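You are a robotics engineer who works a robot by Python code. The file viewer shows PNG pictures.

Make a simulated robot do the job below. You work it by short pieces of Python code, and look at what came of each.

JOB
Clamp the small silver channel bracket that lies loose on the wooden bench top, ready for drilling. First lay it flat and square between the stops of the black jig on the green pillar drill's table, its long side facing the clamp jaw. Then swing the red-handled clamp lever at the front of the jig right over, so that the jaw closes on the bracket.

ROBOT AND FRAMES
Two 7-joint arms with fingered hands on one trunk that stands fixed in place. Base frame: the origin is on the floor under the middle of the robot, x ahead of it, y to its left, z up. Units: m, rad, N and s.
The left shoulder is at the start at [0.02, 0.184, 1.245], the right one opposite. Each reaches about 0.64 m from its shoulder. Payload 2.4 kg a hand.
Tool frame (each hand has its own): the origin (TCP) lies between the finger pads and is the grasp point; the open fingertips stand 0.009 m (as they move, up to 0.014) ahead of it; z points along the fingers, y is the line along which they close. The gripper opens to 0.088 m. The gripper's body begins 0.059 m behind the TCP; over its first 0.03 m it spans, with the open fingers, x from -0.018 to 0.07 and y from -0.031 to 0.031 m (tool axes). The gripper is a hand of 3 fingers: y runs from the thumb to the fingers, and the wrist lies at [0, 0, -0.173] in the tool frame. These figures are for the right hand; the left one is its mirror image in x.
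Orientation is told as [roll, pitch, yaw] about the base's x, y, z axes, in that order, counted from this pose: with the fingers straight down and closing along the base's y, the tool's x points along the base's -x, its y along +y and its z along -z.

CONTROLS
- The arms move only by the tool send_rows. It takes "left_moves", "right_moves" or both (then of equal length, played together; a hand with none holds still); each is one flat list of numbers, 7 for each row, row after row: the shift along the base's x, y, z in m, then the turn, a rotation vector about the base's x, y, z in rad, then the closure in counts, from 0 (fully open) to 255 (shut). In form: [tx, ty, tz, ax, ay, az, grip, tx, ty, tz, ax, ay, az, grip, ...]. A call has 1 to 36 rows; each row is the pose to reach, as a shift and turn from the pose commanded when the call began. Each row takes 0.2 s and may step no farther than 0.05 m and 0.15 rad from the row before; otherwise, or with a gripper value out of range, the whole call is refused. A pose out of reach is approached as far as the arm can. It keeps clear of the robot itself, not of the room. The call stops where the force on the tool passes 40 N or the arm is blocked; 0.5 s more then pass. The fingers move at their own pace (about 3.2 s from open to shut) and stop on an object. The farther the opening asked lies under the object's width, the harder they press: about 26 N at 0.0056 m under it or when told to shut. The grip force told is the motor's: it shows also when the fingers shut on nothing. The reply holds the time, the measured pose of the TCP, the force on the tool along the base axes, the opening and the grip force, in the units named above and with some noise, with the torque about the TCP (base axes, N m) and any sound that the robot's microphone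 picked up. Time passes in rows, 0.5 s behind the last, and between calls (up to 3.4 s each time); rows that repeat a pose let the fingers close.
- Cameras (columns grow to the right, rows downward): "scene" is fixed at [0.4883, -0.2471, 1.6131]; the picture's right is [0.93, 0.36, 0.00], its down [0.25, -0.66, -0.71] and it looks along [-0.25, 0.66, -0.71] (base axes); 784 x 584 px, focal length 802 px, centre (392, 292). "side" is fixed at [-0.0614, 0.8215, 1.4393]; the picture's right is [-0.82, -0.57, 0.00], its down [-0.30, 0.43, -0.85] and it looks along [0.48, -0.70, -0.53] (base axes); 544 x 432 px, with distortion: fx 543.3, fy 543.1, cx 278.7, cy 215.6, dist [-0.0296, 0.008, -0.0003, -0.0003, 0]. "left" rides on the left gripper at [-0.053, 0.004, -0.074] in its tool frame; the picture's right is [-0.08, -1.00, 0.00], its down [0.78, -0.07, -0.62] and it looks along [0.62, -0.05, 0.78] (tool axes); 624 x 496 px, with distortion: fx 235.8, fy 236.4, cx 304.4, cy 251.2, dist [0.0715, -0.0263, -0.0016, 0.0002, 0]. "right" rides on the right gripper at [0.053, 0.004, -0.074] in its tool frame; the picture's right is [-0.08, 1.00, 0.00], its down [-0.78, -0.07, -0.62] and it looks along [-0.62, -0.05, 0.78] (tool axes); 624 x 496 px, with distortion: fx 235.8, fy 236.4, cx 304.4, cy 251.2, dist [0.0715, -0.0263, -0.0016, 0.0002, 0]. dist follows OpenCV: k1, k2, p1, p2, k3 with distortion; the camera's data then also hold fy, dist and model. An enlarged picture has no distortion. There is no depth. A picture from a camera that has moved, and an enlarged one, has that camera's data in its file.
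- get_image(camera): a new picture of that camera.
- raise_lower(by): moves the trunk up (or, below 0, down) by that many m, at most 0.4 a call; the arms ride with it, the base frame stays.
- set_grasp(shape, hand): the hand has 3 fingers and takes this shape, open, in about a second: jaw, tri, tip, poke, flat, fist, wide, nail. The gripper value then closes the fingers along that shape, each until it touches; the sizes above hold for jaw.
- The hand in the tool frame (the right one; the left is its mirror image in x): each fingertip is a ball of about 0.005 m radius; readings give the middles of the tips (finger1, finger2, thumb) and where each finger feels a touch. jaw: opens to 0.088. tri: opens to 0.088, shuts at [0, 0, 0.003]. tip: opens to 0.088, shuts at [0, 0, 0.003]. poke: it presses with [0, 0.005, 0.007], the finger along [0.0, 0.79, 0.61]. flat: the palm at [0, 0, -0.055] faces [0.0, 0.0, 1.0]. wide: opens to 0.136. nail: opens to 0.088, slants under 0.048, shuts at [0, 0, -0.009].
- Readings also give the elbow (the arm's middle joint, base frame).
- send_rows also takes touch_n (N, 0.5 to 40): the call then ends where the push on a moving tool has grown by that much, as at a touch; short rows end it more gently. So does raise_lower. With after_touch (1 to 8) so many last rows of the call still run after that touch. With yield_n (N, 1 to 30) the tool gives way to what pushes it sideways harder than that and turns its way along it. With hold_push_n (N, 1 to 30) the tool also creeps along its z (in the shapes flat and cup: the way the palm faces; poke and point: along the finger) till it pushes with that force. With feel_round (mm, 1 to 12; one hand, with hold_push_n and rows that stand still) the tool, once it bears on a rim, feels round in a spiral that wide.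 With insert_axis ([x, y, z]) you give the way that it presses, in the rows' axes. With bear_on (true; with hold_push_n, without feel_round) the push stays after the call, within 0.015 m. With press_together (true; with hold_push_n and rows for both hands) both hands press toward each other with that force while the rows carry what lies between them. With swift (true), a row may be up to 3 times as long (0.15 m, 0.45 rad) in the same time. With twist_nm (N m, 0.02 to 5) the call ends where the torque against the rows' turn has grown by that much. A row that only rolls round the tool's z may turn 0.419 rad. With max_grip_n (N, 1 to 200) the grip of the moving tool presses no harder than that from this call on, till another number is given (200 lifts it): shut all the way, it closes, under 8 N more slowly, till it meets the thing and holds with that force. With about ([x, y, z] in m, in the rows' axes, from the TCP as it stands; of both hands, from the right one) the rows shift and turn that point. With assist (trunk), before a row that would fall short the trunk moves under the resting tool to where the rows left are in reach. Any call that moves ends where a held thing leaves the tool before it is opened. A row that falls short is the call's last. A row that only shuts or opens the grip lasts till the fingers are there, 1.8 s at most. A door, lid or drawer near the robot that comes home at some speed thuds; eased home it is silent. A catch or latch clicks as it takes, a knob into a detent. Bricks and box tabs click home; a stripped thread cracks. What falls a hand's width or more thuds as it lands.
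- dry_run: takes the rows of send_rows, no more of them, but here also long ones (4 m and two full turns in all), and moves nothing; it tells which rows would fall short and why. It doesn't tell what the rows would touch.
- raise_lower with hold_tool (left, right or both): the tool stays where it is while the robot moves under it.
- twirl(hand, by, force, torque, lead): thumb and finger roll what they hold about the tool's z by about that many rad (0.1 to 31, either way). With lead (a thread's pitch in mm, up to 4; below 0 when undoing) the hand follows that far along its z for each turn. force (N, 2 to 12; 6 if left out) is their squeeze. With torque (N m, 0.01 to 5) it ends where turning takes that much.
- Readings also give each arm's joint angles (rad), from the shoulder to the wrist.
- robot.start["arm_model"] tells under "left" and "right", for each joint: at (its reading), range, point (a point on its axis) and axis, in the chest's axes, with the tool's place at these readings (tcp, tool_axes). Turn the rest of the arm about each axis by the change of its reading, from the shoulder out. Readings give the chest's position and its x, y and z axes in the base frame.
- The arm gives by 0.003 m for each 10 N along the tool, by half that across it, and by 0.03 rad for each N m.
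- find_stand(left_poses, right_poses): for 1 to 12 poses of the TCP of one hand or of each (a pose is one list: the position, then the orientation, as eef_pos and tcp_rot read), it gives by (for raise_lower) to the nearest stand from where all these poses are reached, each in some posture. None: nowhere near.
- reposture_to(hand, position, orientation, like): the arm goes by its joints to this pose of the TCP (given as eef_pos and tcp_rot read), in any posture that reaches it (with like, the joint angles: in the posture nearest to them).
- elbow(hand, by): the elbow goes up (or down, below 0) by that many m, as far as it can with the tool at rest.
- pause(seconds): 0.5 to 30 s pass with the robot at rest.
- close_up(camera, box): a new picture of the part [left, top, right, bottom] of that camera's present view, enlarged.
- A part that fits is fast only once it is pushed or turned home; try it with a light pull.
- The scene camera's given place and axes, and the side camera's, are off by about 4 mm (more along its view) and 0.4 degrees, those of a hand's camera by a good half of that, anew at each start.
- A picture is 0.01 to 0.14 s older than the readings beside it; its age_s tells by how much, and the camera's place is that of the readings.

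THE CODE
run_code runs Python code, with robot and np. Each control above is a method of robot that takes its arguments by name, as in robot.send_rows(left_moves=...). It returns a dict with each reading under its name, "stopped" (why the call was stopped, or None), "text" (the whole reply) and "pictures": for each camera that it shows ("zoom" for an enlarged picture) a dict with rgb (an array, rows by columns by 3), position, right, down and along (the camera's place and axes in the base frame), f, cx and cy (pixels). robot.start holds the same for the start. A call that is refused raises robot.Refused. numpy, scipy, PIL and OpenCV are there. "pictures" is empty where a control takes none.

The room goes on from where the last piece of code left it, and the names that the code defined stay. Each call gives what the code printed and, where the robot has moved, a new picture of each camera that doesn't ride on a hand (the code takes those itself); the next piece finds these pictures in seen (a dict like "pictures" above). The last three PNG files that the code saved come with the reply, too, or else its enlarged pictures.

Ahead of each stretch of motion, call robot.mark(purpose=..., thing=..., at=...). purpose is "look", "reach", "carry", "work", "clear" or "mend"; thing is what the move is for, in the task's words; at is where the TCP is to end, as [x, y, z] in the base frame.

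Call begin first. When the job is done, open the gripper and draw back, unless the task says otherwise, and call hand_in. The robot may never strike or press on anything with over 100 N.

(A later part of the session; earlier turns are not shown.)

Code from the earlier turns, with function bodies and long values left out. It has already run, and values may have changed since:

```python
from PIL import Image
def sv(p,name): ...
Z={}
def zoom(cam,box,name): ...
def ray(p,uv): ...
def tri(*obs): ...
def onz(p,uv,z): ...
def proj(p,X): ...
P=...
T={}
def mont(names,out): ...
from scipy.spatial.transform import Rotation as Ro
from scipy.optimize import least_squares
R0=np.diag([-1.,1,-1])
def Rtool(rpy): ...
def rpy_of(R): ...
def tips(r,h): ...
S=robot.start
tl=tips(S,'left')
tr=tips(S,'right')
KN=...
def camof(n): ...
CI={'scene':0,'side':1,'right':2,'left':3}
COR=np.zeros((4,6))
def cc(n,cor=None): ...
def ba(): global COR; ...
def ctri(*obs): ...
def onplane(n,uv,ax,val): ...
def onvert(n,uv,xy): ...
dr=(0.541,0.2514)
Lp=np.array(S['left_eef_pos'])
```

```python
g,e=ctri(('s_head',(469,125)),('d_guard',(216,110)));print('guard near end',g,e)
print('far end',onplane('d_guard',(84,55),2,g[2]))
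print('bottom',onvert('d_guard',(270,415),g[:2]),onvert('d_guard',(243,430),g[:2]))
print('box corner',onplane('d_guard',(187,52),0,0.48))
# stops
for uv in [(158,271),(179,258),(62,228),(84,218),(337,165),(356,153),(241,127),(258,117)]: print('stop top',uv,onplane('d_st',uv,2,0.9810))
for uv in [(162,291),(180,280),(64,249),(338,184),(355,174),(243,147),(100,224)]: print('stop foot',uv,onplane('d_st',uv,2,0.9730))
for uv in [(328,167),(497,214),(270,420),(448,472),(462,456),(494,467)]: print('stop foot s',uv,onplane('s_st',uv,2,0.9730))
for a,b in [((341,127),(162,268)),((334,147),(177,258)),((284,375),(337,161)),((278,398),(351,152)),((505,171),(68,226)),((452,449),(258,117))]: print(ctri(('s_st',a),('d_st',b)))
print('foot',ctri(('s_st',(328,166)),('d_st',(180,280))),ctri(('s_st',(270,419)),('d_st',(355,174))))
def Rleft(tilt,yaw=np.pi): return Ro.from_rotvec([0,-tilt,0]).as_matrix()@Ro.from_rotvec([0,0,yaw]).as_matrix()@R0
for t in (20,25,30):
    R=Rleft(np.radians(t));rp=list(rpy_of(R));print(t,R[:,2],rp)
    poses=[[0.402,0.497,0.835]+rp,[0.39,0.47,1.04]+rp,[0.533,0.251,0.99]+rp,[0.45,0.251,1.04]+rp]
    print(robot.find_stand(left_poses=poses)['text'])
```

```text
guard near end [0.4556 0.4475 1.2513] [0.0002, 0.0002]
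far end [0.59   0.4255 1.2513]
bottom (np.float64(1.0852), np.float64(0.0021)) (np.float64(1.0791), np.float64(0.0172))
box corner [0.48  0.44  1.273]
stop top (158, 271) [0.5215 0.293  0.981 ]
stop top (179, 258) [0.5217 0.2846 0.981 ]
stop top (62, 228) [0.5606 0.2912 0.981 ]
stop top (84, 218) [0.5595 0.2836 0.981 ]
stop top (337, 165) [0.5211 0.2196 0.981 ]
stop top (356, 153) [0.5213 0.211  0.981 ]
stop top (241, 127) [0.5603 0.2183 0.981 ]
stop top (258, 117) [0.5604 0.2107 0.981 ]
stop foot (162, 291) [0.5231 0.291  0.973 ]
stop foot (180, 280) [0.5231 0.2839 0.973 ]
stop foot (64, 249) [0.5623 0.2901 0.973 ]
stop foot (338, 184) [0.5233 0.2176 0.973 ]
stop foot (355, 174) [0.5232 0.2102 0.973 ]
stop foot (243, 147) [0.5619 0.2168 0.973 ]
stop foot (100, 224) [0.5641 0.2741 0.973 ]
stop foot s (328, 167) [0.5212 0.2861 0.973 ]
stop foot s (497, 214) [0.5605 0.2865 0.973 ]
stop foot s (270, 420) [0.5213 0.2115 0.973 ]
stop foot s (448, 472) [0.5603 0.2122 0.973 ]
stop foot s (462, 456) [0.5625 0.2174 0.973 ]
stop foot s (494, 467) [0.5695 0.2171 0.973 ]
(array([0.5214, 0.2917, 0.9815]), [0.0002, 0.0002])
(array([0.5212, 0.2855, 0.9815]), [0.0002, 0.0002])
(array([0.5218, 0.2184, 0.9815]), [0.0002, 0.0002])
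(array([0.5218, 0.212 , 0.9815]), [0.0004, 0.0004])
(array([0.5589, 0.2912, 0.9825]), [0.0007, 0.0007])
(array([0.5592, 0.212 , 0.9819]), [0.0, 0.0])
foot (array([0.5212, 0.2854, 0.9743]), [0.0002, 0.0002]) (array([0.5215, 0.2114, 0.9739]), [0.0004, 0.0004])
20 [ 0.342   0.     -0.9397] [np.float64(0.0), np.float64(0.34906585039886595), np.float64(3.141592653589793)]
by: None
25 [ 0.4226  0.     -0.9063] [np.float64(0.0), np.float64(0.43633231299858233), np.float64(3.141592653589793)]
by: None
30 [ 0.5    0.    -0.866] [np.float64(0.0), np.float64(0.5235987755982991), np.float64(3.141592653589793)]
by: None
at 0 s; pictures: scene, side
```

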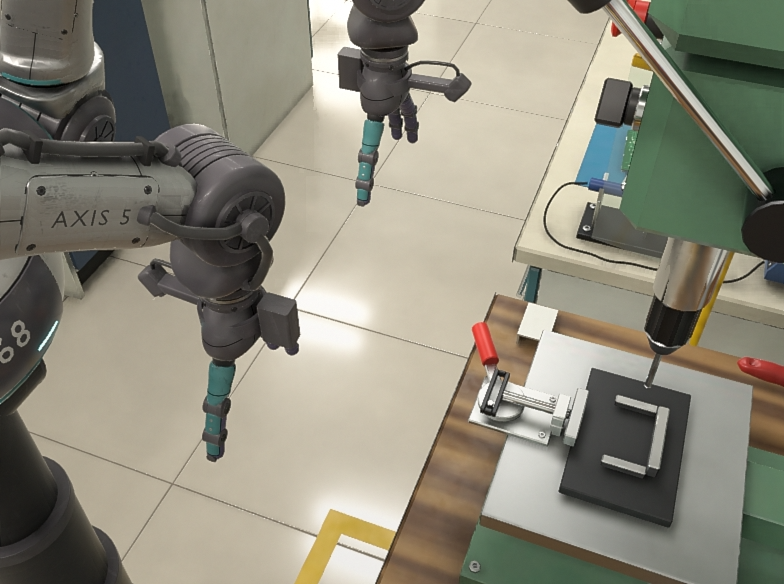

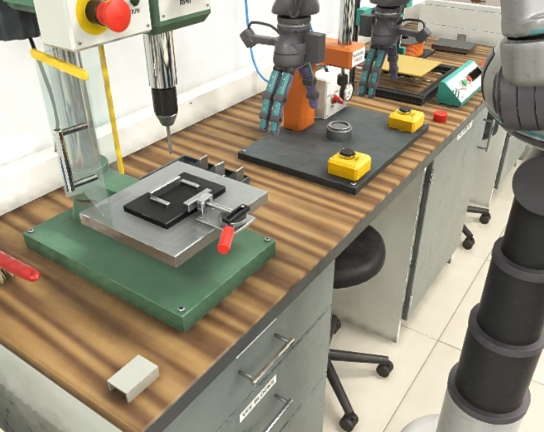

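```python
AM=S['arm_model']['left']
def fk(q,am=AM):
    R=np.eye(3);t=np.zeros(3);pts=[]
    for i in range(7):
        p=np.array(am['point'][i]);a=np.array(am['axis'][i]);a=a/np.linalg.norm(a)
        pts.append(R@p+t)
        Ri=Ro.from_rotvec(a*(q[i]-am['at'][i])).as_matrix()
        t=t+R@(p-Ri@p);R=R@Ri
    return R@np.array(am['tcp'])+t,R@np.array(am['tool_axes']).T,np.array(pts)
lo,hi=np.array(AM['range']).T
def ik(p,R,cz,q0,w=0.002):
    ch=np.array([0.0006,0,cz])
    def res(q):
        a,b,_=fk(q);return np.r_[a+ch-p,0.2*Ro.from_matrix(b@R.T).as_rotvec(),w*(q-q0)]
    s=least_squares(res,np.clip(q0,lo+.051,hi-.051),bounds=(lo+.05,hi-.05))
    return s.x,np.linalg.norm(s.fun[:6]),fk(s.x)[2]+ch
q0=np.array(S['left_joint angles'])
pts=fk(q0)[2];print(np.linalg.norm(pts[3]-pts[1]),np.linalg.norm(pts[5]-pts[3]))
R=Rleft(np.radians(25));rp=list(rpy_of(R))
for p in [[0.402,0.497,0.835],[0.39,0.47,1.04],[0.533,0.251,0.99],[0.45,0.251,1.04]]:
    print(p,robot.find_stand(left_poses=[p+rp])['text'])
    for cz in (1.243,1.18,1.12,1.06,1.0):
        q,e,pt=ik(np.array(p),R,cz,np.array([1.8,0.4,-0.4,0.8,0.1,-1,-2]))
        print('  ',cz,q.round(2),round(e,4),pt[3])
```

```text
0.24058711763457477 0.2224368017319669
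[0.402, 0.497, 0.835] by: None
   1.243 [ 1.    0.68  0.28  0.23  0.65 -0.58 -2.75] 0.0374 [0.1669 0.3294 1.1194]
   1.18 [ 1.16  0.73  0.16  0.23  0.59 -0.75 -2.66] 0.0125 [0.1758 0.3406 1.084 ]
   1.12 [ 1.53  0.8   0.08  0.53  0.4  -0.74 -2.64] 0.0001 [0.1865 0.355  1.0871]
   1.06 [ 1.9   0.83 -0.06  0.79  0.22 -0.72 -2.56] 0.0 [0.1797 0.3624 1.0873]
   1.0 [ 2.14  0.79 -0.21  0.87  0.16 -0.8  -2.49] 0.0 [0.1718 0.3587 1.0672]
[0.39, 0.47, 1.04] by: 0.0
   1.243 [ 2.21  0.82 -0.19  1.15  0.07 -0.56 -2.47] 0.0001 [0.1638 0.3626 1.3172]
   1.18 [ 2.4   0.73 -0.33  1.17  0.09 -0.69 -2.43] 0.0001 [0.155  0.35   1.2909]
   1.12 [ 2.51  0.65 -0.41  1.11  0.11 -0.86 -2.39] 0.0 [0.1485 0.3368 1.255 ]
   1.06 [ 2.55  0.59 -0.45  0.94  0.12 -1.08 -2.35] 0.0 [0.1467 0.3272 1.2068]
   1.0 [ 2.48  0.59 -0.41  0.57  0.13 -1.39 -2.29] 0.0 [0.1579 0.3262 1.1374]
[0.533, 0.251, 0.99] by: None
   1.243 [ 1.64  0.11 -0.14  0.6   0.29 -0.62 -1.87] 0.0 [0.2589 0.2146 1.2349]
   1.18 [ 1.87  0.1  -0.16  0.77  0.27 -0.67 -1.86] 0.0 [0.2552 0.2123 1.2246]
   1.12 [ 2.    0.09 -0.18  0.78  0.26 -0.8  -1.84] 0.0 [0.247  0.2103 1.1967]
   1.06 [ 2.07  0.09 -0.22  0.65  0.25 -1.   -1.81] 0.0 [0.2412 0.2104 1.152 ]
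   1.0 [ 2.    0.12 -0.24  0.23  0.25 -1.33 -1.74] 0.0038 [0.2461 0.2183 1.0763]
[0.45, 0.251, 1.04] by: 0.0
   1.243 [ 2.19  0.18 -0.07  1.55  0.19 -0.21 -1.95] 0.0001 [0.2264 0.2292 1.3591]
   1.18 [ 2.37  0.13 -0.13  1.57  0.21 -0.38 -1.94] 0.0001 [0.2036 0.2186 1.3323]
   1.12 [ 2.5   0.08 -0.18  1.51  0.22 -0.57 -1.92] 0.0001 [0.1825 0.2088 1.2963]
   1.06 [ 2.59  0.05 -0.22  1.39  0.22 -0.79 -1.89] 0.0 [0.1668 0.2016 1.2504]
   1.0 [ 2.62  0.03 -0.25  1.17  0.22 -1.04 -1.86] 0.0 [0.1607 0.1989 1.1951]
at 0 s; pictures: scene, side
```

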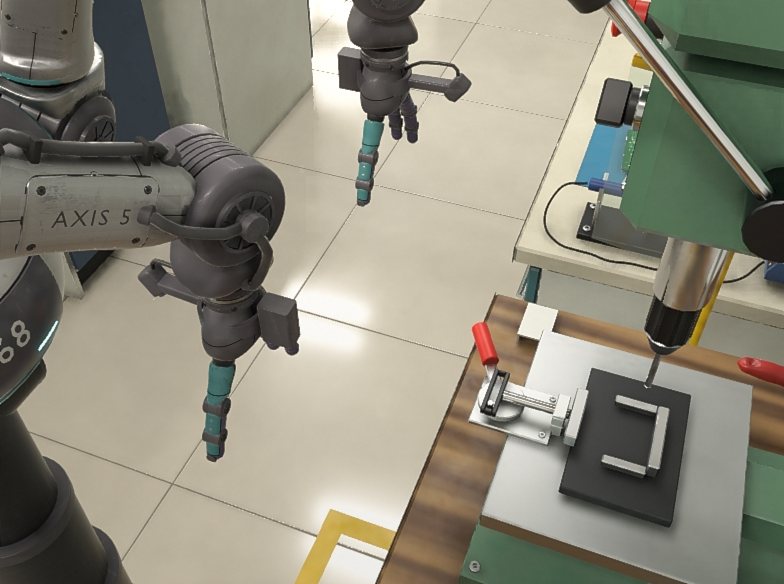

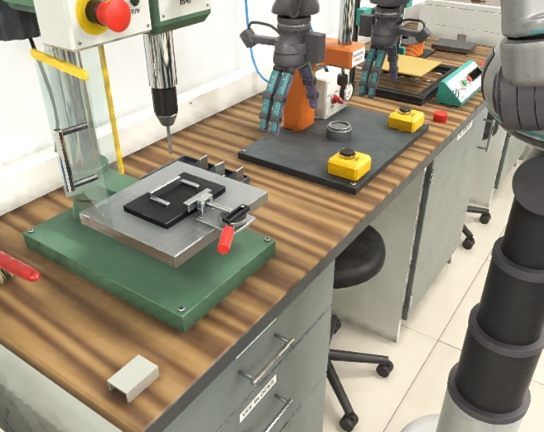

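```python
from scipy.spatial.transform import Slerp
p0=np.array(S['left_eef_pos']);Rc=Rtool(S['left_tcp_rot'])
def rows_from(poses,p0,Rc):
    out=[]
    for p,R,g in poses:
        out+=list(np.array(p)-p0)+list(Ro.from_matrix(R@Rc.T).as_rotvec())+[g]
    return [float(x) for x in out]
for t in (25,30):
    poses=[(p0+(np.array([0.40,0.251,1.06])-p0)*s,Rleft(np.radians(t)*s,-np.pi*s),0) for s in np.linspace(0,1,7)[1:]]
    poses+=[([x,0.251,0.995],Rleft(np.radians(t)),0) for x in (0.49,0.5,0.51,0.52,0.53,0.54,0.55)]
    print(robot.dry_run(left_moves=rows_from(poses,p0,Rc))['text'])
for t in (25,30,35,45):
    rp=list(rpy_of(Rleft(np.radians(t))))
    print(t,[ (x,robot.find_stand(left_poses=[[x,0.251,0.99]+rp])['by']) for x in (0.50,0.52,0.53,0.54)],robot.find_stand(left_poses=[[0.402,0.497,0.835]+rp])['by'])
```

```text
left hand would fall short: row 13 (row 13: the arm is stretched; short by 0.007 m and 0.0 rad; the last pose is in reach with the trunk moved by -0.05 m; with assist the robot looks for a place from which the rows are in reach)
left fingertips at the last pose, as now bent (base frame): [[0.544, 0.2, 0.989], [0.558, 0.2, 0.995], [0.551, 0.299, 0.992]]
every row is in reach
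left fingertips at the last pose, as now bent (base frame): [[0.544, 0.2, 0.988], [0.558, 0.2, 0.996], [0.551, 0.299, 0.992]]
25 [(0.5, -0.1), (0.52, -0.1), (0.53, None), (0.54, None)] None
30 [(0.5, -0.1), (0.52, -0.1), (0.53, -0.1), (0.54, -0.1)] -0.2
35 [(0.5, -0.1), (0.52, -0.1), (0.53, -0.1), (0.54, -0.1)] -0.3
45 [(0.5, -0.1), (0.52, -0.1), (0.53, -0.1), (0.54, -0.1)] -0.3
at 0 s; pictures: scene, side
```

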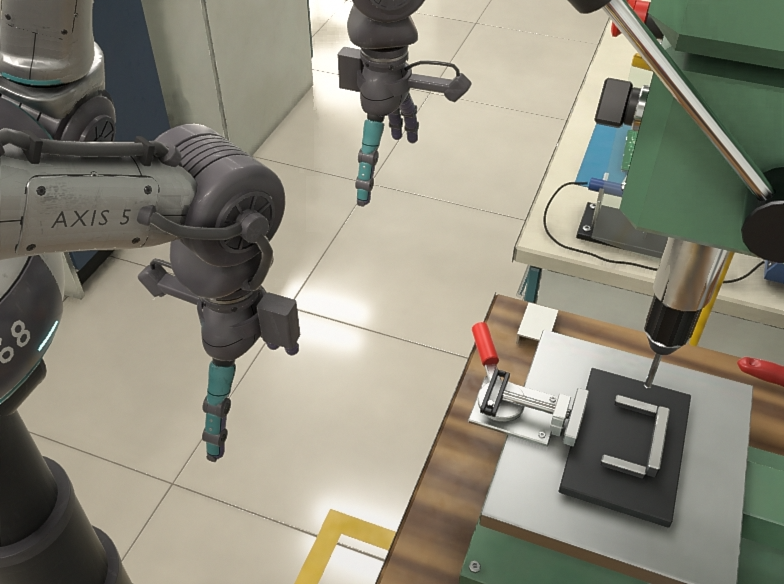

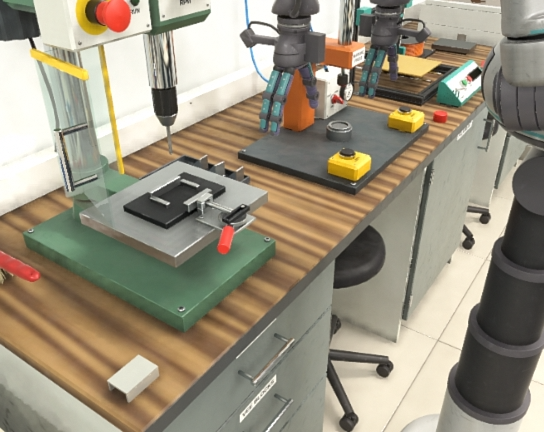

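```python
def show(r,h='left'):
    print('stopped',r['stopped'],'t',r['time_s'])
    for k in ['eef_pos','tcp_rot','ft_force','ft_torque','gripper_width','grasp_force','fingertips','joint angles','elbow']: print(' ',k,r.get(h+'_'+k))
    print('  chest',r.get('chest position'),{k:v for k,v in r.items() if 'touch' in k or 'sound' in k or 'feel' in k})
def bez(pts,s):
    pts=[np.array(p,float) for p in pts]
    while len(pts)>1: pts=[a+(b-a)*s for a,b in zip(pts,pts[1:])]
    return pts[0]
def ease(n,k=3):
    v=np.minimum(1,np.minimum(np.arange(1,n+1),np.arange(n,0,-1))/(k+0.5));return np.cumsum(v)/v.sum()
TILT=np.radians(30);RG=Rleft(TILT)
PRE=np.array([0.392,0.4973,0.872])
robot.mark(purpose='reach',thing='silver channel bracket',at=[0.402,0.497,0.84])
r=robot.raise_lower(by=-0.16);show(r)
cp=np.array(r['left_eef_pos']);cR=Rtool(r['left_tcp_rot'])
poses=[(bez([cp,[0.28,0.44,1.03],[0.35,0.497,0.97],PRE],s),Rleft(TILT*s,-np.pi*s),round(30*s)) for s in ease(26)]
print(robot.dry_run(left_moves=rows_from(poses+[([0.403,0.497,0.838],RG,30)],cp,cR))['text'])
```

```text
stopped None t 2.5
  eef_pos [0.2759, 0.2945, 1.0363]
  tcp_rot [0.001, -0.001, 0.0]
  ft_force [-0.2, 0.9, -0.3]
  ft_torque [-0.02, -0.01, 0.02]
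  gripper_width 0.0881
  grasp_force 0.0
  fingertips [[-0.0076, 0.0481, 0.0034], [0.0075, 0.0481, 0.0035], [-0.0001, -0.0499, 0.003]]
  joint angles [2.882, -0.009, -0.475, 1.937, 0.15, -0.981, 1.026]
  elbow [0.1039, 0.1985, 1.3099]
  chest [0.0008, -0.0003, 1.0839] {}
every row is in reach
left fingertips at the last pose, as now bent (base frame): [[0.397, 0.447, 0.83], [0.411, 0.447, 0.838], [0.404, 0.546, 0.834]]
at 3 s; pictures: scene, side
```

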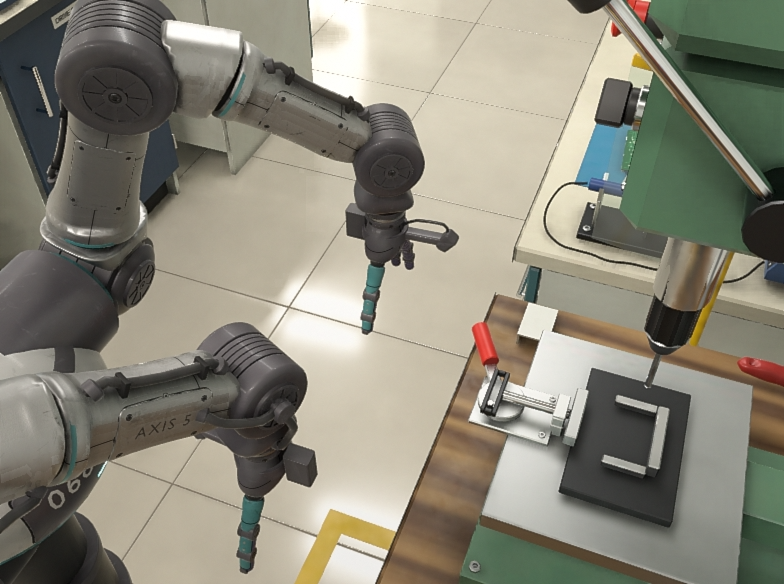

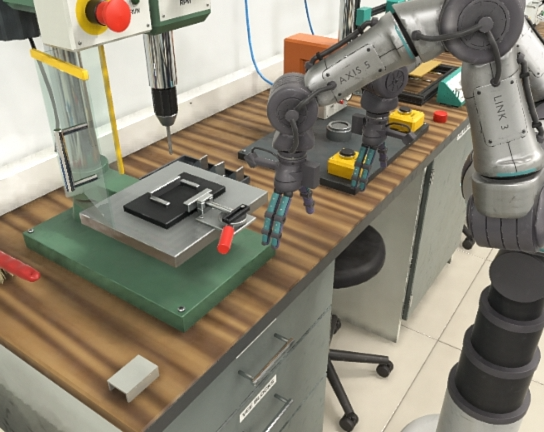

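```python
cp=np.array([0.2759,0.2945,1.0358]);cR=R0.copy();cg=0
def go(poses,**kw):
    global cp,cR,cg,r
    r=robot.send_rows(left_moves=rows_from(poses,cp,cR),**kw)
    if r['stopped'] is None and not any(k in kw for k in ('yield_n','hold_push_n')):
        cp=np.array(poses[-1][0],float);cR=poses[-1][1]
    else:
        cp=np.array(r['left_eef_pos']);cR=Rtool(r['left_tcp_rot'])
    cg=poses[-1][2]
    show(r);return r
def steps(poses):
    ps=[(cp,cR,0)]+poses
    return max(np.linalg.norm(np.array(a[0])-b[0]) for a,b in zip(ps,ps[1:])),max(Ro.from_matrix(a[1]@b[1].T).magnitude() for a,b in zip(ps,ps[1:]))
PRE=np.array([0.395,0.4973,0.866])
poses=[(bez([cp,[0.28,0.44,1.03],[0.36,0.497,0.96],PRE],s),Rleft(TILT*s,-np.pi*s),round(30*s)) for s in ease(26)]
print(steps(poses))
go(poses)
print(r['text'])
print(tips(r,'left'))
r1=r
Z['left1']=robot.get_image(camera='left')['pictures']['left'];sv(Z['left1'],'left1.png')
zoom('side',[80,315,200,411],'d_p1');zoom('scene',[480,260,611,358],'s_p1')
```

```text
(np.float64(0.016825740459603316), 0.13593925314514632)
stopped None t 8.1
  eef_pos [0.3953, 0.4963, 0.8651]
  tcp_rot [-0.001, 0.519, 3.138]
  ft_force [-1.1, -0.2, -0.1]
  ft_torque [0.0, -0.02, 0.03]
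  gripper_width 0.0789
  grasp_force 0.0
  fingertips [[-0.0088, 0.0452, 0.0038], [0.0082, 0.0445, 0.0044], [0.0004, -0.0442, 0.003]]
  joint angles [1.958, 1.143, 0.478, 0.977, -0.634, -0.632, -2.206]
  elbow [0.1329, 0.3975, 1.1058]
  chest [0.0008, -0.0002, 1.0838] {}
time_s: 8.1
left_eef_pos: [0.3953, 0.4963, 0.8651]
left_tcp_rot: [-0.001, 0.519, 3.138]
left_ft_force: [-1.1, -0.2, -0.1]
left_ft_torque: [0.0, -0.02, 0.03]
left_gripper_width: 0.0789
left_grasp_force: 0.0
left_shape: jaw
left_fingertips: [[-0.0088, 0.0452, 0.0038], [0.0082, 0.0445, 0.0044], [0.0004, -0.0442, 0.003]]
left_joint angles: [1.958, 1.143, 0.478, 0.977, -0.634, -0.632, -2.206]
left_elbow: [0.1329, 0.3975, 1.1058]
right_eef_pos: [0.2722, 0.0455, 1.0049]
right_tcp_rot: [0.002, -0.001, 0.0]
right_ft_force: [0.1, 0.4, -0.5]
right_ft_torque: [0.0, -0.02, -0.05]
right_gripper_width: 0.088
right_grasp_force: 0.1
right_shape: jaw
right_fingertips: [[0.0082, 0.0493, 0.0034], [-0.008, 0.0495, 0.0039], [0.0004, -0.0498, 0.003]]
right_joint angles: [2.496, -0.115, 0.953, 1.63, -0.52, -1.082, -0.433]
right_elbow: [0.1746, -0.1345, 1.2631]
left joints allow a turn about the tool's z of: [0.873, -6.109]
trunk travel left (down, up): [-0.298, 0.532]
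chest position: [0.0008, -0.0002, 1.0838]
chest axes: [[1.0, 0.0, -0.0003], [0.0, 1.0, -0.0002], [0.0003, 0.0002, 1.0]]
[[0.3894 0.4511 0.8574]
 [0.4045 0.4518 0.8653]
 [0.3973 0.5405 0.8627]]
d_p1 (435, 544, 3) {'position': array([-0.0614,  0.8215,  1.4393]), 'right': array([-0.8236, -0.5672,  0.    ]), 'down': array([-0.2991,  0.4344, -0.8496]), 'along': array([ 0.4819, -0.6998, -0.5274]), 'f': 2430.1, 'cx': 895.6, 'cy': -445.8, 'age_s': 0.027}
s_p1 (584, 784, 3) {'position': array([ 0.4883, -0.2471,  1.6131]), 'right': array([0.9329, 0.3602, 0.    ]), 'down': array([ 0.2546, -0.6593, -0.7075]), 'along': array([-0.2549,  0.66  , -0.7067]), 'f': 4780.8, 'cx': -522.7, 'cy': 190.7, 'age_s': 0.024}
at 8 s; pictures: scene, side, left1.png, d_p1.png, s_p1.png
```

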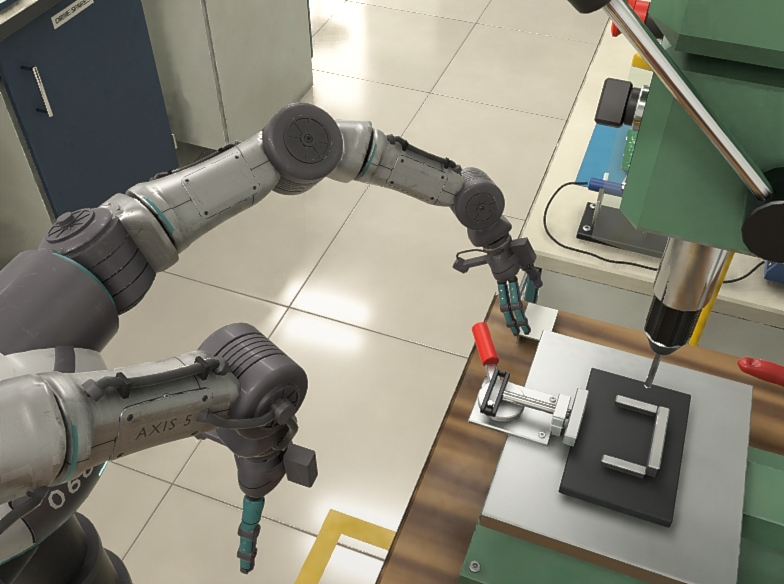

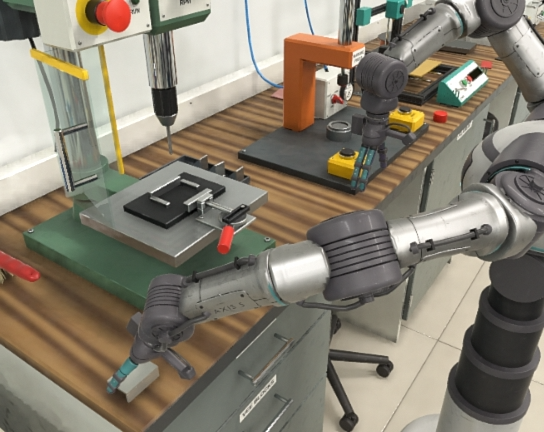

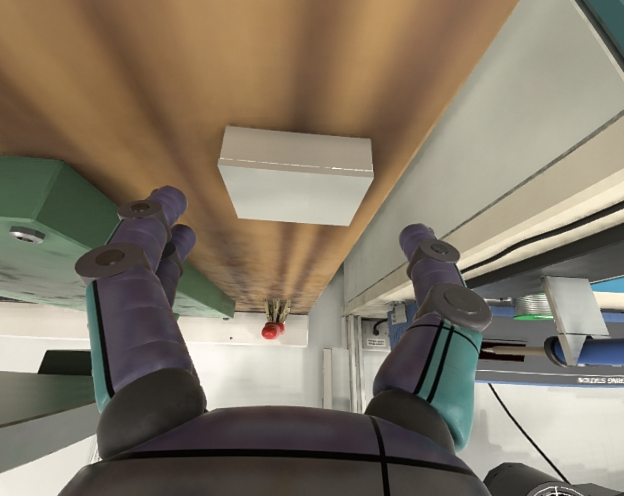

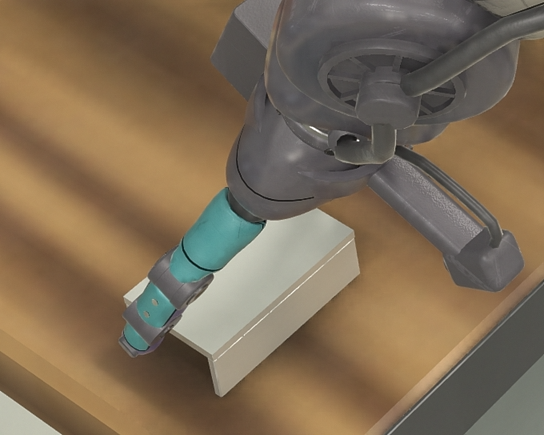

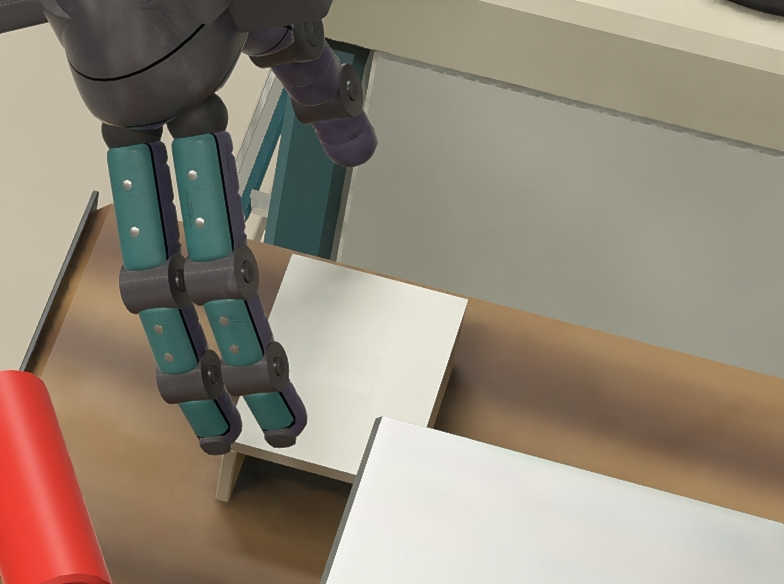

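```python
t1=tips(r1,'left')
zoom('left',[200,100,400,260],'l_p1')
new=[('s_p1',(216,425),t1[0]),('s_p1',(281,418),t1[1]),('s_p1',(351,141),t1[2]),('d_p1',(139,339),t1[2]),('left1',(169,203),t1[0]),('left1',(181,238),t1[1]),('left1',(416,240),t1[2])]
for n,uv,X in new: print(n,uv,proj(cc(n),X))
for k in ['brA','brB','brC','brD','brCb']: print(k,proj(cc('l_p1'),T[k]),proj(cc('left1'),T[k]))
```

```text
l_p1 (497, 624, 3) {'position': array([0.3111, 0.4922, 0.9023]), 'right': array([-0.071 ,  0.9967, -0.0404]), 'down': array([0.3703, 0.064 , 0.9267]), 'along': array([ 0.9262,  0.0508, -0.3735]), 'f': 744.2, 'cx': 325.5, 'cy': 466.2, 'age_s': 0.031}
s_p1 (216, 425) [[211.6563 431.281 ]]
s_p1 (281, 418) [[285.9473 422.8862]]
s_p1 (351, 141) [[350.8368 147.6429]]
d_p1 (139, 339) [[150.4282 318.7028]]
left1 (169, 203) [[181.2911 208.9765]]
left1 (181, 238) [[193.8365 245.5191]]
left1 (416, 240) [[411.8344 247.0067]]
brA [[565.5977 258.9348]] [[381.4833 184.427 ]]
brB [[486.4025 396.79  ]] [[355.6022 229.0364]]
brC [[105.9618 222.1189]] [[233.8851 172.5186]]
brD [[153.5954 372.3939]] [[249.6555 221.2227]]
brCb [[130.7263 110.2635]] [[241.4437 135.7205]]
at 8 s; pictures: l_p1.png
```

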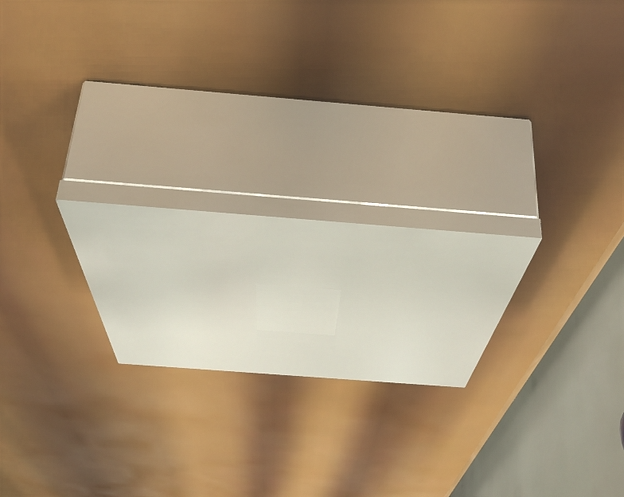

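```python
zoom('left',[110,160,230,280],'l_f1');zoom('left',[370,190,490,310],'l_t1')
zoom('side',[85,345,165,409],'d_t1')
mont(['l_f1','l_t1'],'m1.png')
print(proj(cc('l_f1'),t1[:2]),proj(cc('l_t1'),t1[2]),proj(cc('d_t1'),t1[2]))
print(proj(cc('left0'),tl))
for k in ['brA','brB','brC','brCb']: print(k,proj(cc('d_t1'),T[k]),proj(cc('s_p1'),T[k]))
print(robot.get_image(camera='left')['text'])
```

```text
l_f1 (497, 624, 3) {'position': array([0.3111, 0.4922, 0.9023]), 'right': array([-0.071 ,  0.9967, -0.0404]), 'down': array([0.3703, 0.064 , 0.9267]), 'along': array([ 0.9262,  0.0508, -0.3735]), 'f': 992.7, 'cx': 861.6, 'cy': 376.4, 'age_s': 0.031}
l_t1 (497, 624, 3) {'position': array([0.3111, 0.4922, 0.9023]), 'right': array([-0.071 ,  0.9967, -0.0404]), 'down': array([0.3703, 0.064 , 0.9267]), 'along': array([ 0.9262,  0.0508, -0.3735]), 'f': 987.7, 'cx': -200.5, 'cy': 252.7, 'age_s': 0.031}
d_t1 (435, 544, 3) {'position': array([-0.0614,  0.8215,  1.4393]), 'right': array([-0.8236, -0.5672,  0.    ]), 'down': array([-0.2991,  0.4344, -0.8496]), 'along': array([ 0.4819, -0.6998, -0.5274]), 'f': 3635.8, 'cx': 1305.7, 'cy': -868.8, 'age_s': 0.027}
[[352.9535 202.8651]
 [402.5257 353.2099]] [[243.4249 235.7308]] [[190.8094 275.0128]]
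[[164.8972 208.8171]
 [176.157  243.1084]
 [425.6864 245.2711]]
brA [[284.0486 328.1094]] [[292.1982 254.297 ]]
brB [[149.7158 242.1563]] [[468.5526 299.5542]]
brC [[496.0771 142.0032]] [[224.0762 439.6023]]
brCb [[504.1546 205.1469]] [[216.1274 498.0723]]
taken
at 8 s; pictures: l_t1.png, d_t1.png, m1.png
```

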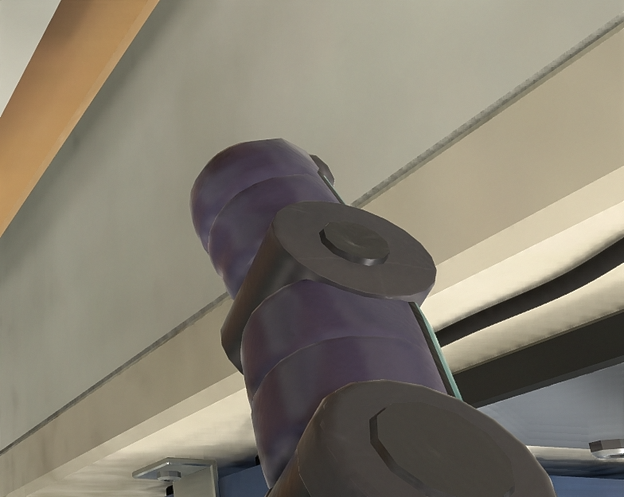

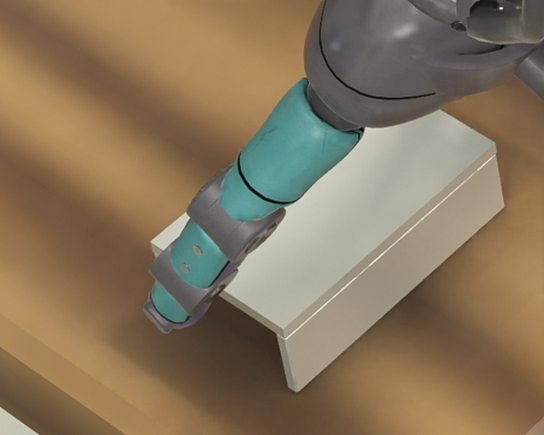

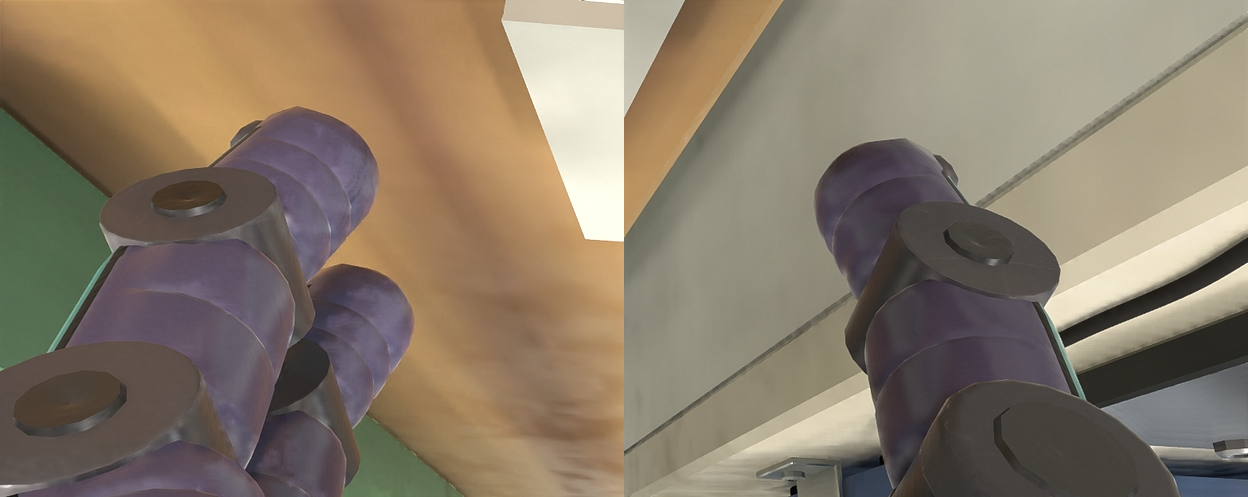

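```python
KN0=list(KN);P0=dict(P);COR0=COR.copy();T0=dict(T)
KN=KN0+[('s_p1',(214,425),t1[0]),('s_p1',(280,418),t1[1]),('s_p1',(351,141),t1[2]),('d_t1',(178,303),t1[2]),('l_f1',(309,174),t1[0]),('l_f1',(355,322),t1[1]),('l_t1',(255,202),t1[2])]
LC={'brC':(57,200),'brA':(541,238),'brB':(465,387),'brD':(118,363),'brCb':(84,81)}
for k,uv in LC.items(): P[k]=P0[k]+(('l_p1',uv),)
P['brAb']=(('d_br',(239,368)),('l_p1',(531,120)))
ba()
for k,o in P.items():
    T[k],e=ctri(*o);print(k,T[k],e)
for n,uv,X in KN:
    o,d=ray(cc(n),uv);print(n,((o+d*((X-o)@d)-X)*1000).round(1))
# PnP with the hand camera alone
obj=np.array([[-.02,-.03,0],[-.02,.03,0],[.02,.03,0],[.02,-.03,0],[-.02,-.03,-.02],[-.02,.03,-.02]])
uvs=np.array(list(LC.values())+[(531,120)],float)
for cam in (Z['l_p1'],cc('l_p1')):
    s=least_squares(lambda x:(proj(cam,Ro.from_rotvec(x[3:]).apply(obj)+x[:3])-uvs).ravel(),[.41,.497,.839,0,0,0]);print(s.x,s.fun.round(1))
```

```text
[[ 0.0015 -0.0036  0.0044 -0.0018  0.0019  0.0049]
 [ 0.0002 -0.0002  0.0017 -0.0018  0.0061  0.0019]
 [-0.001   0.0003 -0.0011 -0.0024 -0.0024  0.0078]
 [ 0.0013  0.0026  0.0053 -0.001   0.0006  0.001 ]] 17.013702951428726
brA [0.3908 0.5238 0.8404] [0.0001, 0.0, 0.0001, 0.0001]
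brB [0.431  0.5241 0.8402] [0.0001, 0.0003, 0.0004, 0.0001]
brC [0.3907 0.464  0.8405] [0.0001, 0.0004, 0.0005, 0.0002]
brCb [0.3909 0.4643 0.821 ] [0.0002, 0.0001, 0.0004, 0.0002]
tab-x+y [0.431  0.3684 0.9614] [0.0003, 0.0003, 0.0001]
tab-x-y [0.4307 0.1301 0.9619] [0.0003, 0.0003]
jig-x+y [0.4909 0.323  0.974 ] [0.0001, 0.0003, 0.0003]
jig+x+y [0.5894 0.3234 0.9739] [0.0003, 0.0003]
jig-x-y [0.4904 0.1754 0.9736] [0.0001, 0.0001]
jig-x-yb [0.4908 0.1756 0.9634] [0.0001, 0.0001]
pin [0.4077 0.2321 0.9892] [0.0001, 0.0001]
plate-x-y [0.3906 0.2211 0.9676] [0.0001, 0.0001]
bolt+y [0.462  0.2728 0.9708] [0.0001, 0.0001]
jaw+y+x [0.4933 0.2788 0.9901] [0.0001, 0.0001]
jaw+y-x [0.4831 0.2788 0.9897] [0.0001, 0.0001]
jaw-y+x [0.4928 0.2203 0.99  ] [0.0002, 0.0002]
stop+y tip [0.5209 0.2864 0.9827] [0.0002, 0.0002]
stop-y tip [0.5208 0.2129 0.9829] [0.0003, 0.0003]
back+y [0.5651 0.2846 0.9898] [0.0002, 0.0002]
back-y [0.5646 0.2145 0.99  ] [0.0005, 0.0005]
drill [0.5404 0.2494 1.0534] [0.0003, 0.0003]
handle end [0.3681 0.3317 0.9793] [0.0, 0.0]
handle in [0.3925 0.2891 0.9799] [0.0001, 0.0001]
brD [0.4305 0.4641 0.8403] [0.0003, 0.0003, 0.0001]
rod [0.5744 0.3275 1.041 ] [0.0002, 0.0004, 0.0003]
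brAb [0.3909 0.5238 0.8208] [0.0001, 0.0001]
s_lt [ 0.5 -0.1 -0.4]
s_lt [ 0.2 -0.1 -0.3]
s_lt [ 0.1 -0.7 -0.8]
s_rt [-0.3  0.3  0.3]
d_lt [-0.2  0.1 -0.5]
d_lt [-0.3 -0.2 -0.1]
d_lt [-0.8 -0.5  0.2]
d_rt [-0.6 -0.5  0.6]
d_rt [0.3 0.1 0.1]
d_rt [0.6 0.2 0.1]
right0 [ 0.2  0.4 -0.1]
right0 [ 0.8 -0.3  0.3]
s_p1 [0.3 0.3 0.3]
s_p1 [-1.3 -0.3 -0.2]
s_p1 [0.  0.2 0.2]
d_t1 [-0.5  1.3 -1. ]
l_f1 [0.7 0.3 0.9]
l_f1 [-0.3 -0.5 -0. ]
l_t1 [-0.1 -0.  -0.3]
[ 0.4054  0.4922  0.8397 -0.0002 -0.0007  0.0022] [ 0.3  0.2 -0.2  0.6 -0.9  0.6  1.   0.7 -0.2 -0.9 -0.2 -0.9]
[ 0.4113  0.494   0.8401  0.001  -0.0016  0.0024] [ 0.3  0.2 -0.2  0.6 -0.9  0.6  1.   0.7 -0.2 -0.9 -0.2 -0.9]
at 8 s; pictures: none, as the robot has not moved
```

```python
G=np.array([0.4038,0.4950,0.8418])
robot.mark(purpose='reach',thing='silver channel bracket',at=G.tolist())
a=cp.copy()
go([(a+(G-a)*s,RG,round(30+28*s)) for s in ease(6,2)])
r2=r;t2=tips(r,'left');print(t2)
Z['left2']=robot.get_image(camera='left')['pictures']['left']
zoom('left',[150,130,450,310],'l_p2');zoom('side',[85,345,176,418],'d_p2');zoom('scene',[490,285,581,353],'s_p2')
```

```text
stopped None t 9.7
  eef_pos [0.4032, 0.4944, 0.8411]
  tcp_rot [0.0, 0.519, 3.139]
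  ft_force [-0.6, 0.5, 0.3]
  ft_torque [-0.03, -0.03, 0.0]
  gripper_width 0.0676
  grasp_force 0.0
  fingertips [[-0.0077, 0.0405, 0.004], [0.008, 0.0392, 0.0037], [-0.0002, -0.0397, 0.0028]]
  joint angles [1.766, 1.086, 0.583, 0.867, -0.522, -0.611, -2.285]
  elbow [0.1474, 0.389, 1.0886]
  chest [0.0007, -0.0002, 1.0838] {}
[[0.3984 0.4539 0.8338]
 [0.4119 0.4552 0.8419]
 [0.4045 0.5341 0.8386]]
l_p2 (497, 624, 3) {'position': array([0.3217, 0.49  , 0.8784]), 'right': array([-0.0722,  0.9966, -0.0419]), 'down': array([0.3684, 0.0657, 0.9274]), 'along': array([ 0.9269,  0.0515, -0.3719]), 'f': 502.7, 'cx': 320.8, 'cy': 312.4, 'age_s': 0.029}
d_p2 (435, 544, 3) {'position': array([-0.0614,  0.8215,  1.4393]), 'right': array([-0.8236, -0.5672,  0.    ]), 'down': array([-0.2991,  0.4344, -0.8496]), 'along': array([ 0.4819, -0.6998, -0.5274]), 'f': 3186.4, 'cx': 1146.0, 'cy': -761.5, 'age_s': 0.026}
s_p2 (584, 784, 3) {'position': array([ 0.4883, -0.2471,  1.6131]), 'right': array([0.9329, 0.3602, 0.    ]), 'down': array([ 0.2546, -0.6593, -0.7075]), 'along': array([-0.2549,  0.66  , -0.7067]), 'f': 6890.0, 'cx': -840.4, 'cy': 60.1, 'age_s': 0.023}
at 10 s; pictures: scene, side, l_p2.png, d_p2.png, s_p2.png
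```

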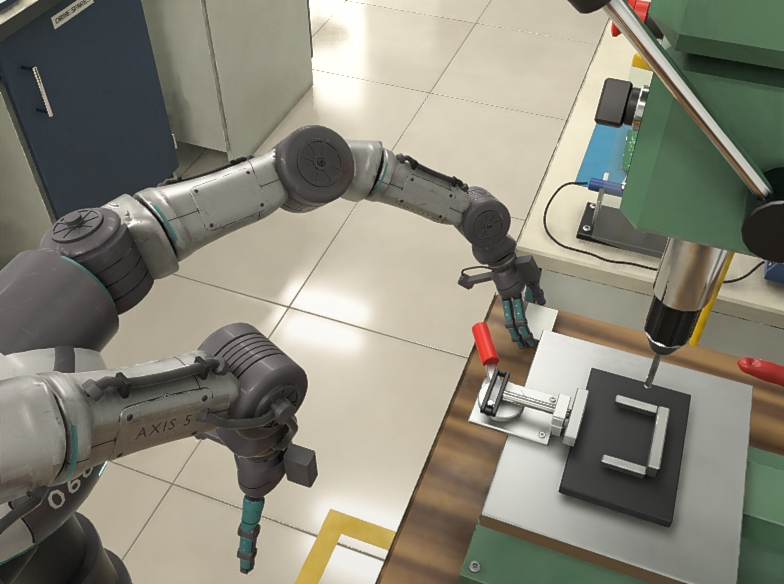

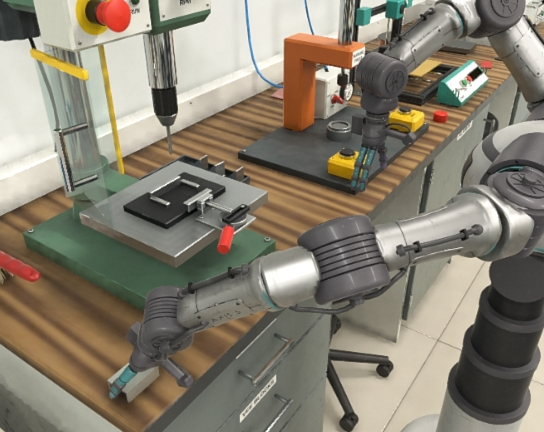

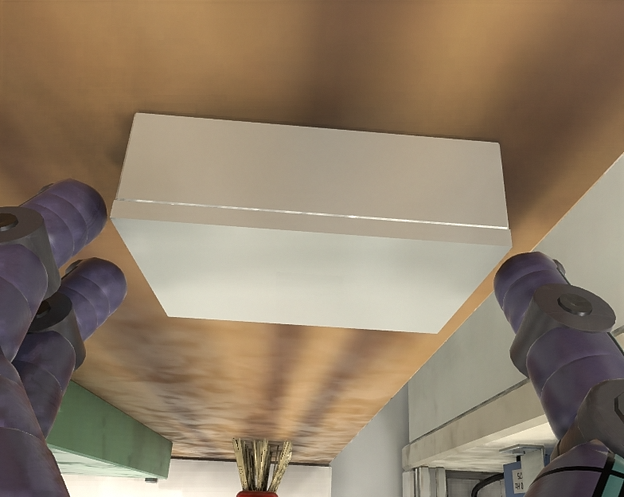

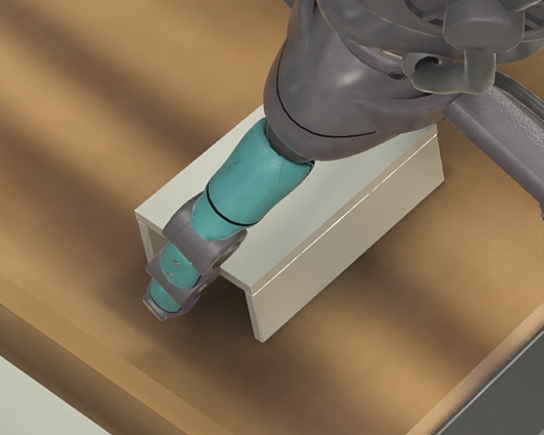

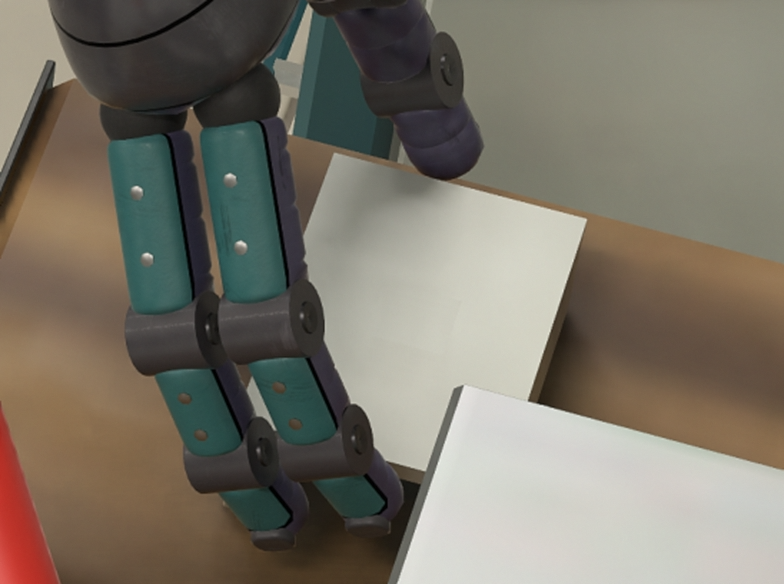

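```python
def pnp(n,uvs,x0):
    cam=cc(n);uvs=np.array(uvs,float)
    s=least_squares(lambda x:(proj(cam,Ro.from_rotvec(x[3:]).apply(obj)+x[:3])-uvs).ravel(),list(x0)+[0,0,0]);print('pnp',s.x,s.fun.round(1));return s.x
b2=pnp('l_p2',[(110,218),(511,247),(438,333),(168,317),(135,113),(499,143)],[.41,.494,.84])
print(ctri(('l_p2',(72,213)),('s_p2',(267,505))),ctri(('l_p2',(96,287)),('s_p2',(361,494))),ctri(('l_p2',(528,283)),('s_p2',(444,141)),('d_p2',(174,290))))
```

```text
pnp [ 0.4129  0.494   0.84    0.0018 -0.0021  0.006 ] [ 0.3  0.5 -0.1  0.2 -0.9  1.   0.6  0.  -0.1 -0.6  0.1 -1. ]
(array([0.3991, 0.4544, 0.8351]), [0.0008, 0.0008]) (array([0.4123, 0.4552, 0.8421]), [0.0008, 0.0008]) (array([0.4062, 0.5334, 0.839 ]), [0.0004, 0.0002, 0.0002])
at 10 s; pictures: none, as the robot has not moved
```

```python
G2=G+[0.0005,0,-0.0012]
go([(G2,RG,58),(G2,RG,255),(G2,RG,255)],max_grip_n=10)
print(r['text'][:900])
r3=r;t3=tips(r,'left');print(t3)
zoom('left',[150,130,450,310],'l_p3');zoom('side',[85,345,176,418],'d_p3');zoom('scene',[490,285,581,353],'s_p3')
```

```text
stopped None t 11.6
  eef_pos [0.4039, 0.4949, 0.8401]
  tcp_rot [-0.001, 0.519, 3.138]
  ft_force [0.1, -0.4, 0.7]
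  ft_torque [0.03, 0.01, -0.01]
  gripper_width 0.0507
  grasp_force 10.1
  fingertips [[-0.0078, 0.0278, 0.003], [0.0087, 0.0321, 0.0026], [0.001, -0.0341, 0.0028]]
  joint angles [1.756, 1.082, 0.588, 0.86, -0.515, -0.611, -2.292]
  elbow [0.1478, 0.3905, 1.084]
  chest [0.0007, -0.0002, 1.0838] {'left_touch': [[-0.0069, 0.028, -0.0051], [0.0086, 0.029, 0.0041], [-0.0001, -0.0309, 0.0011]]}
time_s: 11.6
left_eef_pos: [0.4039, 0.4949, 0.8401]
left_tcp_rot: [-0.001, 0.519, 3.138]
left_ft_force: [0.1, -0.4, 0.7]
left_mean force: [0.25, 0.17, 0.52]
left_ft_torque: [0.03, 0.01, -0.01]
left_gripper_width: 0.0507
left_grasp_force: 10.1
left_shape: jaw
left_fingertips: [[-0.0078, 0.0278, 0.003], [0.0087, 0.0321, 0.0026], [0.001, -0.0341, 0.0028]]
left_touch: [[-0.0069, 0.028, -0.0051], [0.0086, 0.029, 0.0041], [-0.0001, -0.0309, 0.0011]]
left_joint angles: [1.756, 1.082, 0.588, 0.86, -0.515, -0.611, -2.292]
left_elbow: [0.1478, 0.3905, 1.084]
right_eef_pos: [0.2721, 0.0454, 1.005]
right_tcp_rot: [0.002, -0.001, 0.0]
right_ft_force: [0.2, -0.6, -0.8]
right_mean force: [0.08, -0.16, -0.05]
right_ft_torque: [-0.02, 0.01, -0.01]
right_gripper_width: 0.088
right_grasp_force: 0.1
right_shape: jaw
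right_fingertips: [[0.0082, 0.0493, 0.0034], [-0.008, 0.0495, 0.0039], [0.0004, -0.0498, 0.0
[[0.3985 0.4671 0.8336]
 [0.4126 0.4628 0.8421]
 [0.4063 0.529  0.8382]]
l_p3 (497, 624, 3) {'position': array([0.3218, 0.4892, 0.8777]), 'right': array([-0.0712,  0.9967, -0.0399]), 'down': array([0.3695, 0.0635, 0.9271]), 'along': array([ 0.9265,  0.0513, -0.3727]), 'f': 502.7, 'cx': 320.8, 'cy': 312.4, 'age_s': 0.045}
d_p3 (435, 544, 3) {'position': array([-0.0614,  0.8215,  1.4393]), 'right': array([-0.8236, -0.5672,  0.    ]), 'down': array([-0.2991,  0.4344, -0.8496]), 'along': array([ 0.4819, -0.6998, -0.5274]), 'f': 3186.4, 'cx': 1146.0, 'cy': -761.5, 'age_s': 0.042}
s_p3 (584, 784, 3) {'position': array([ 0.4883, -0.2471,  1.6131]), 'right': array([0.9329, 0.3602, 0.    ]), 'down': array([ 0.2546, -0.6593, -0.7075]), 'along': array([-0.2549,  0.66  , -0.7067]), 'f': 6890.0, 'cx': -840.4, 'cy': 60.1, 'age_s': 0.038}
at 12 s; pictures: scene, side, l_p3.png, d_p3.png, s_p3.png
```

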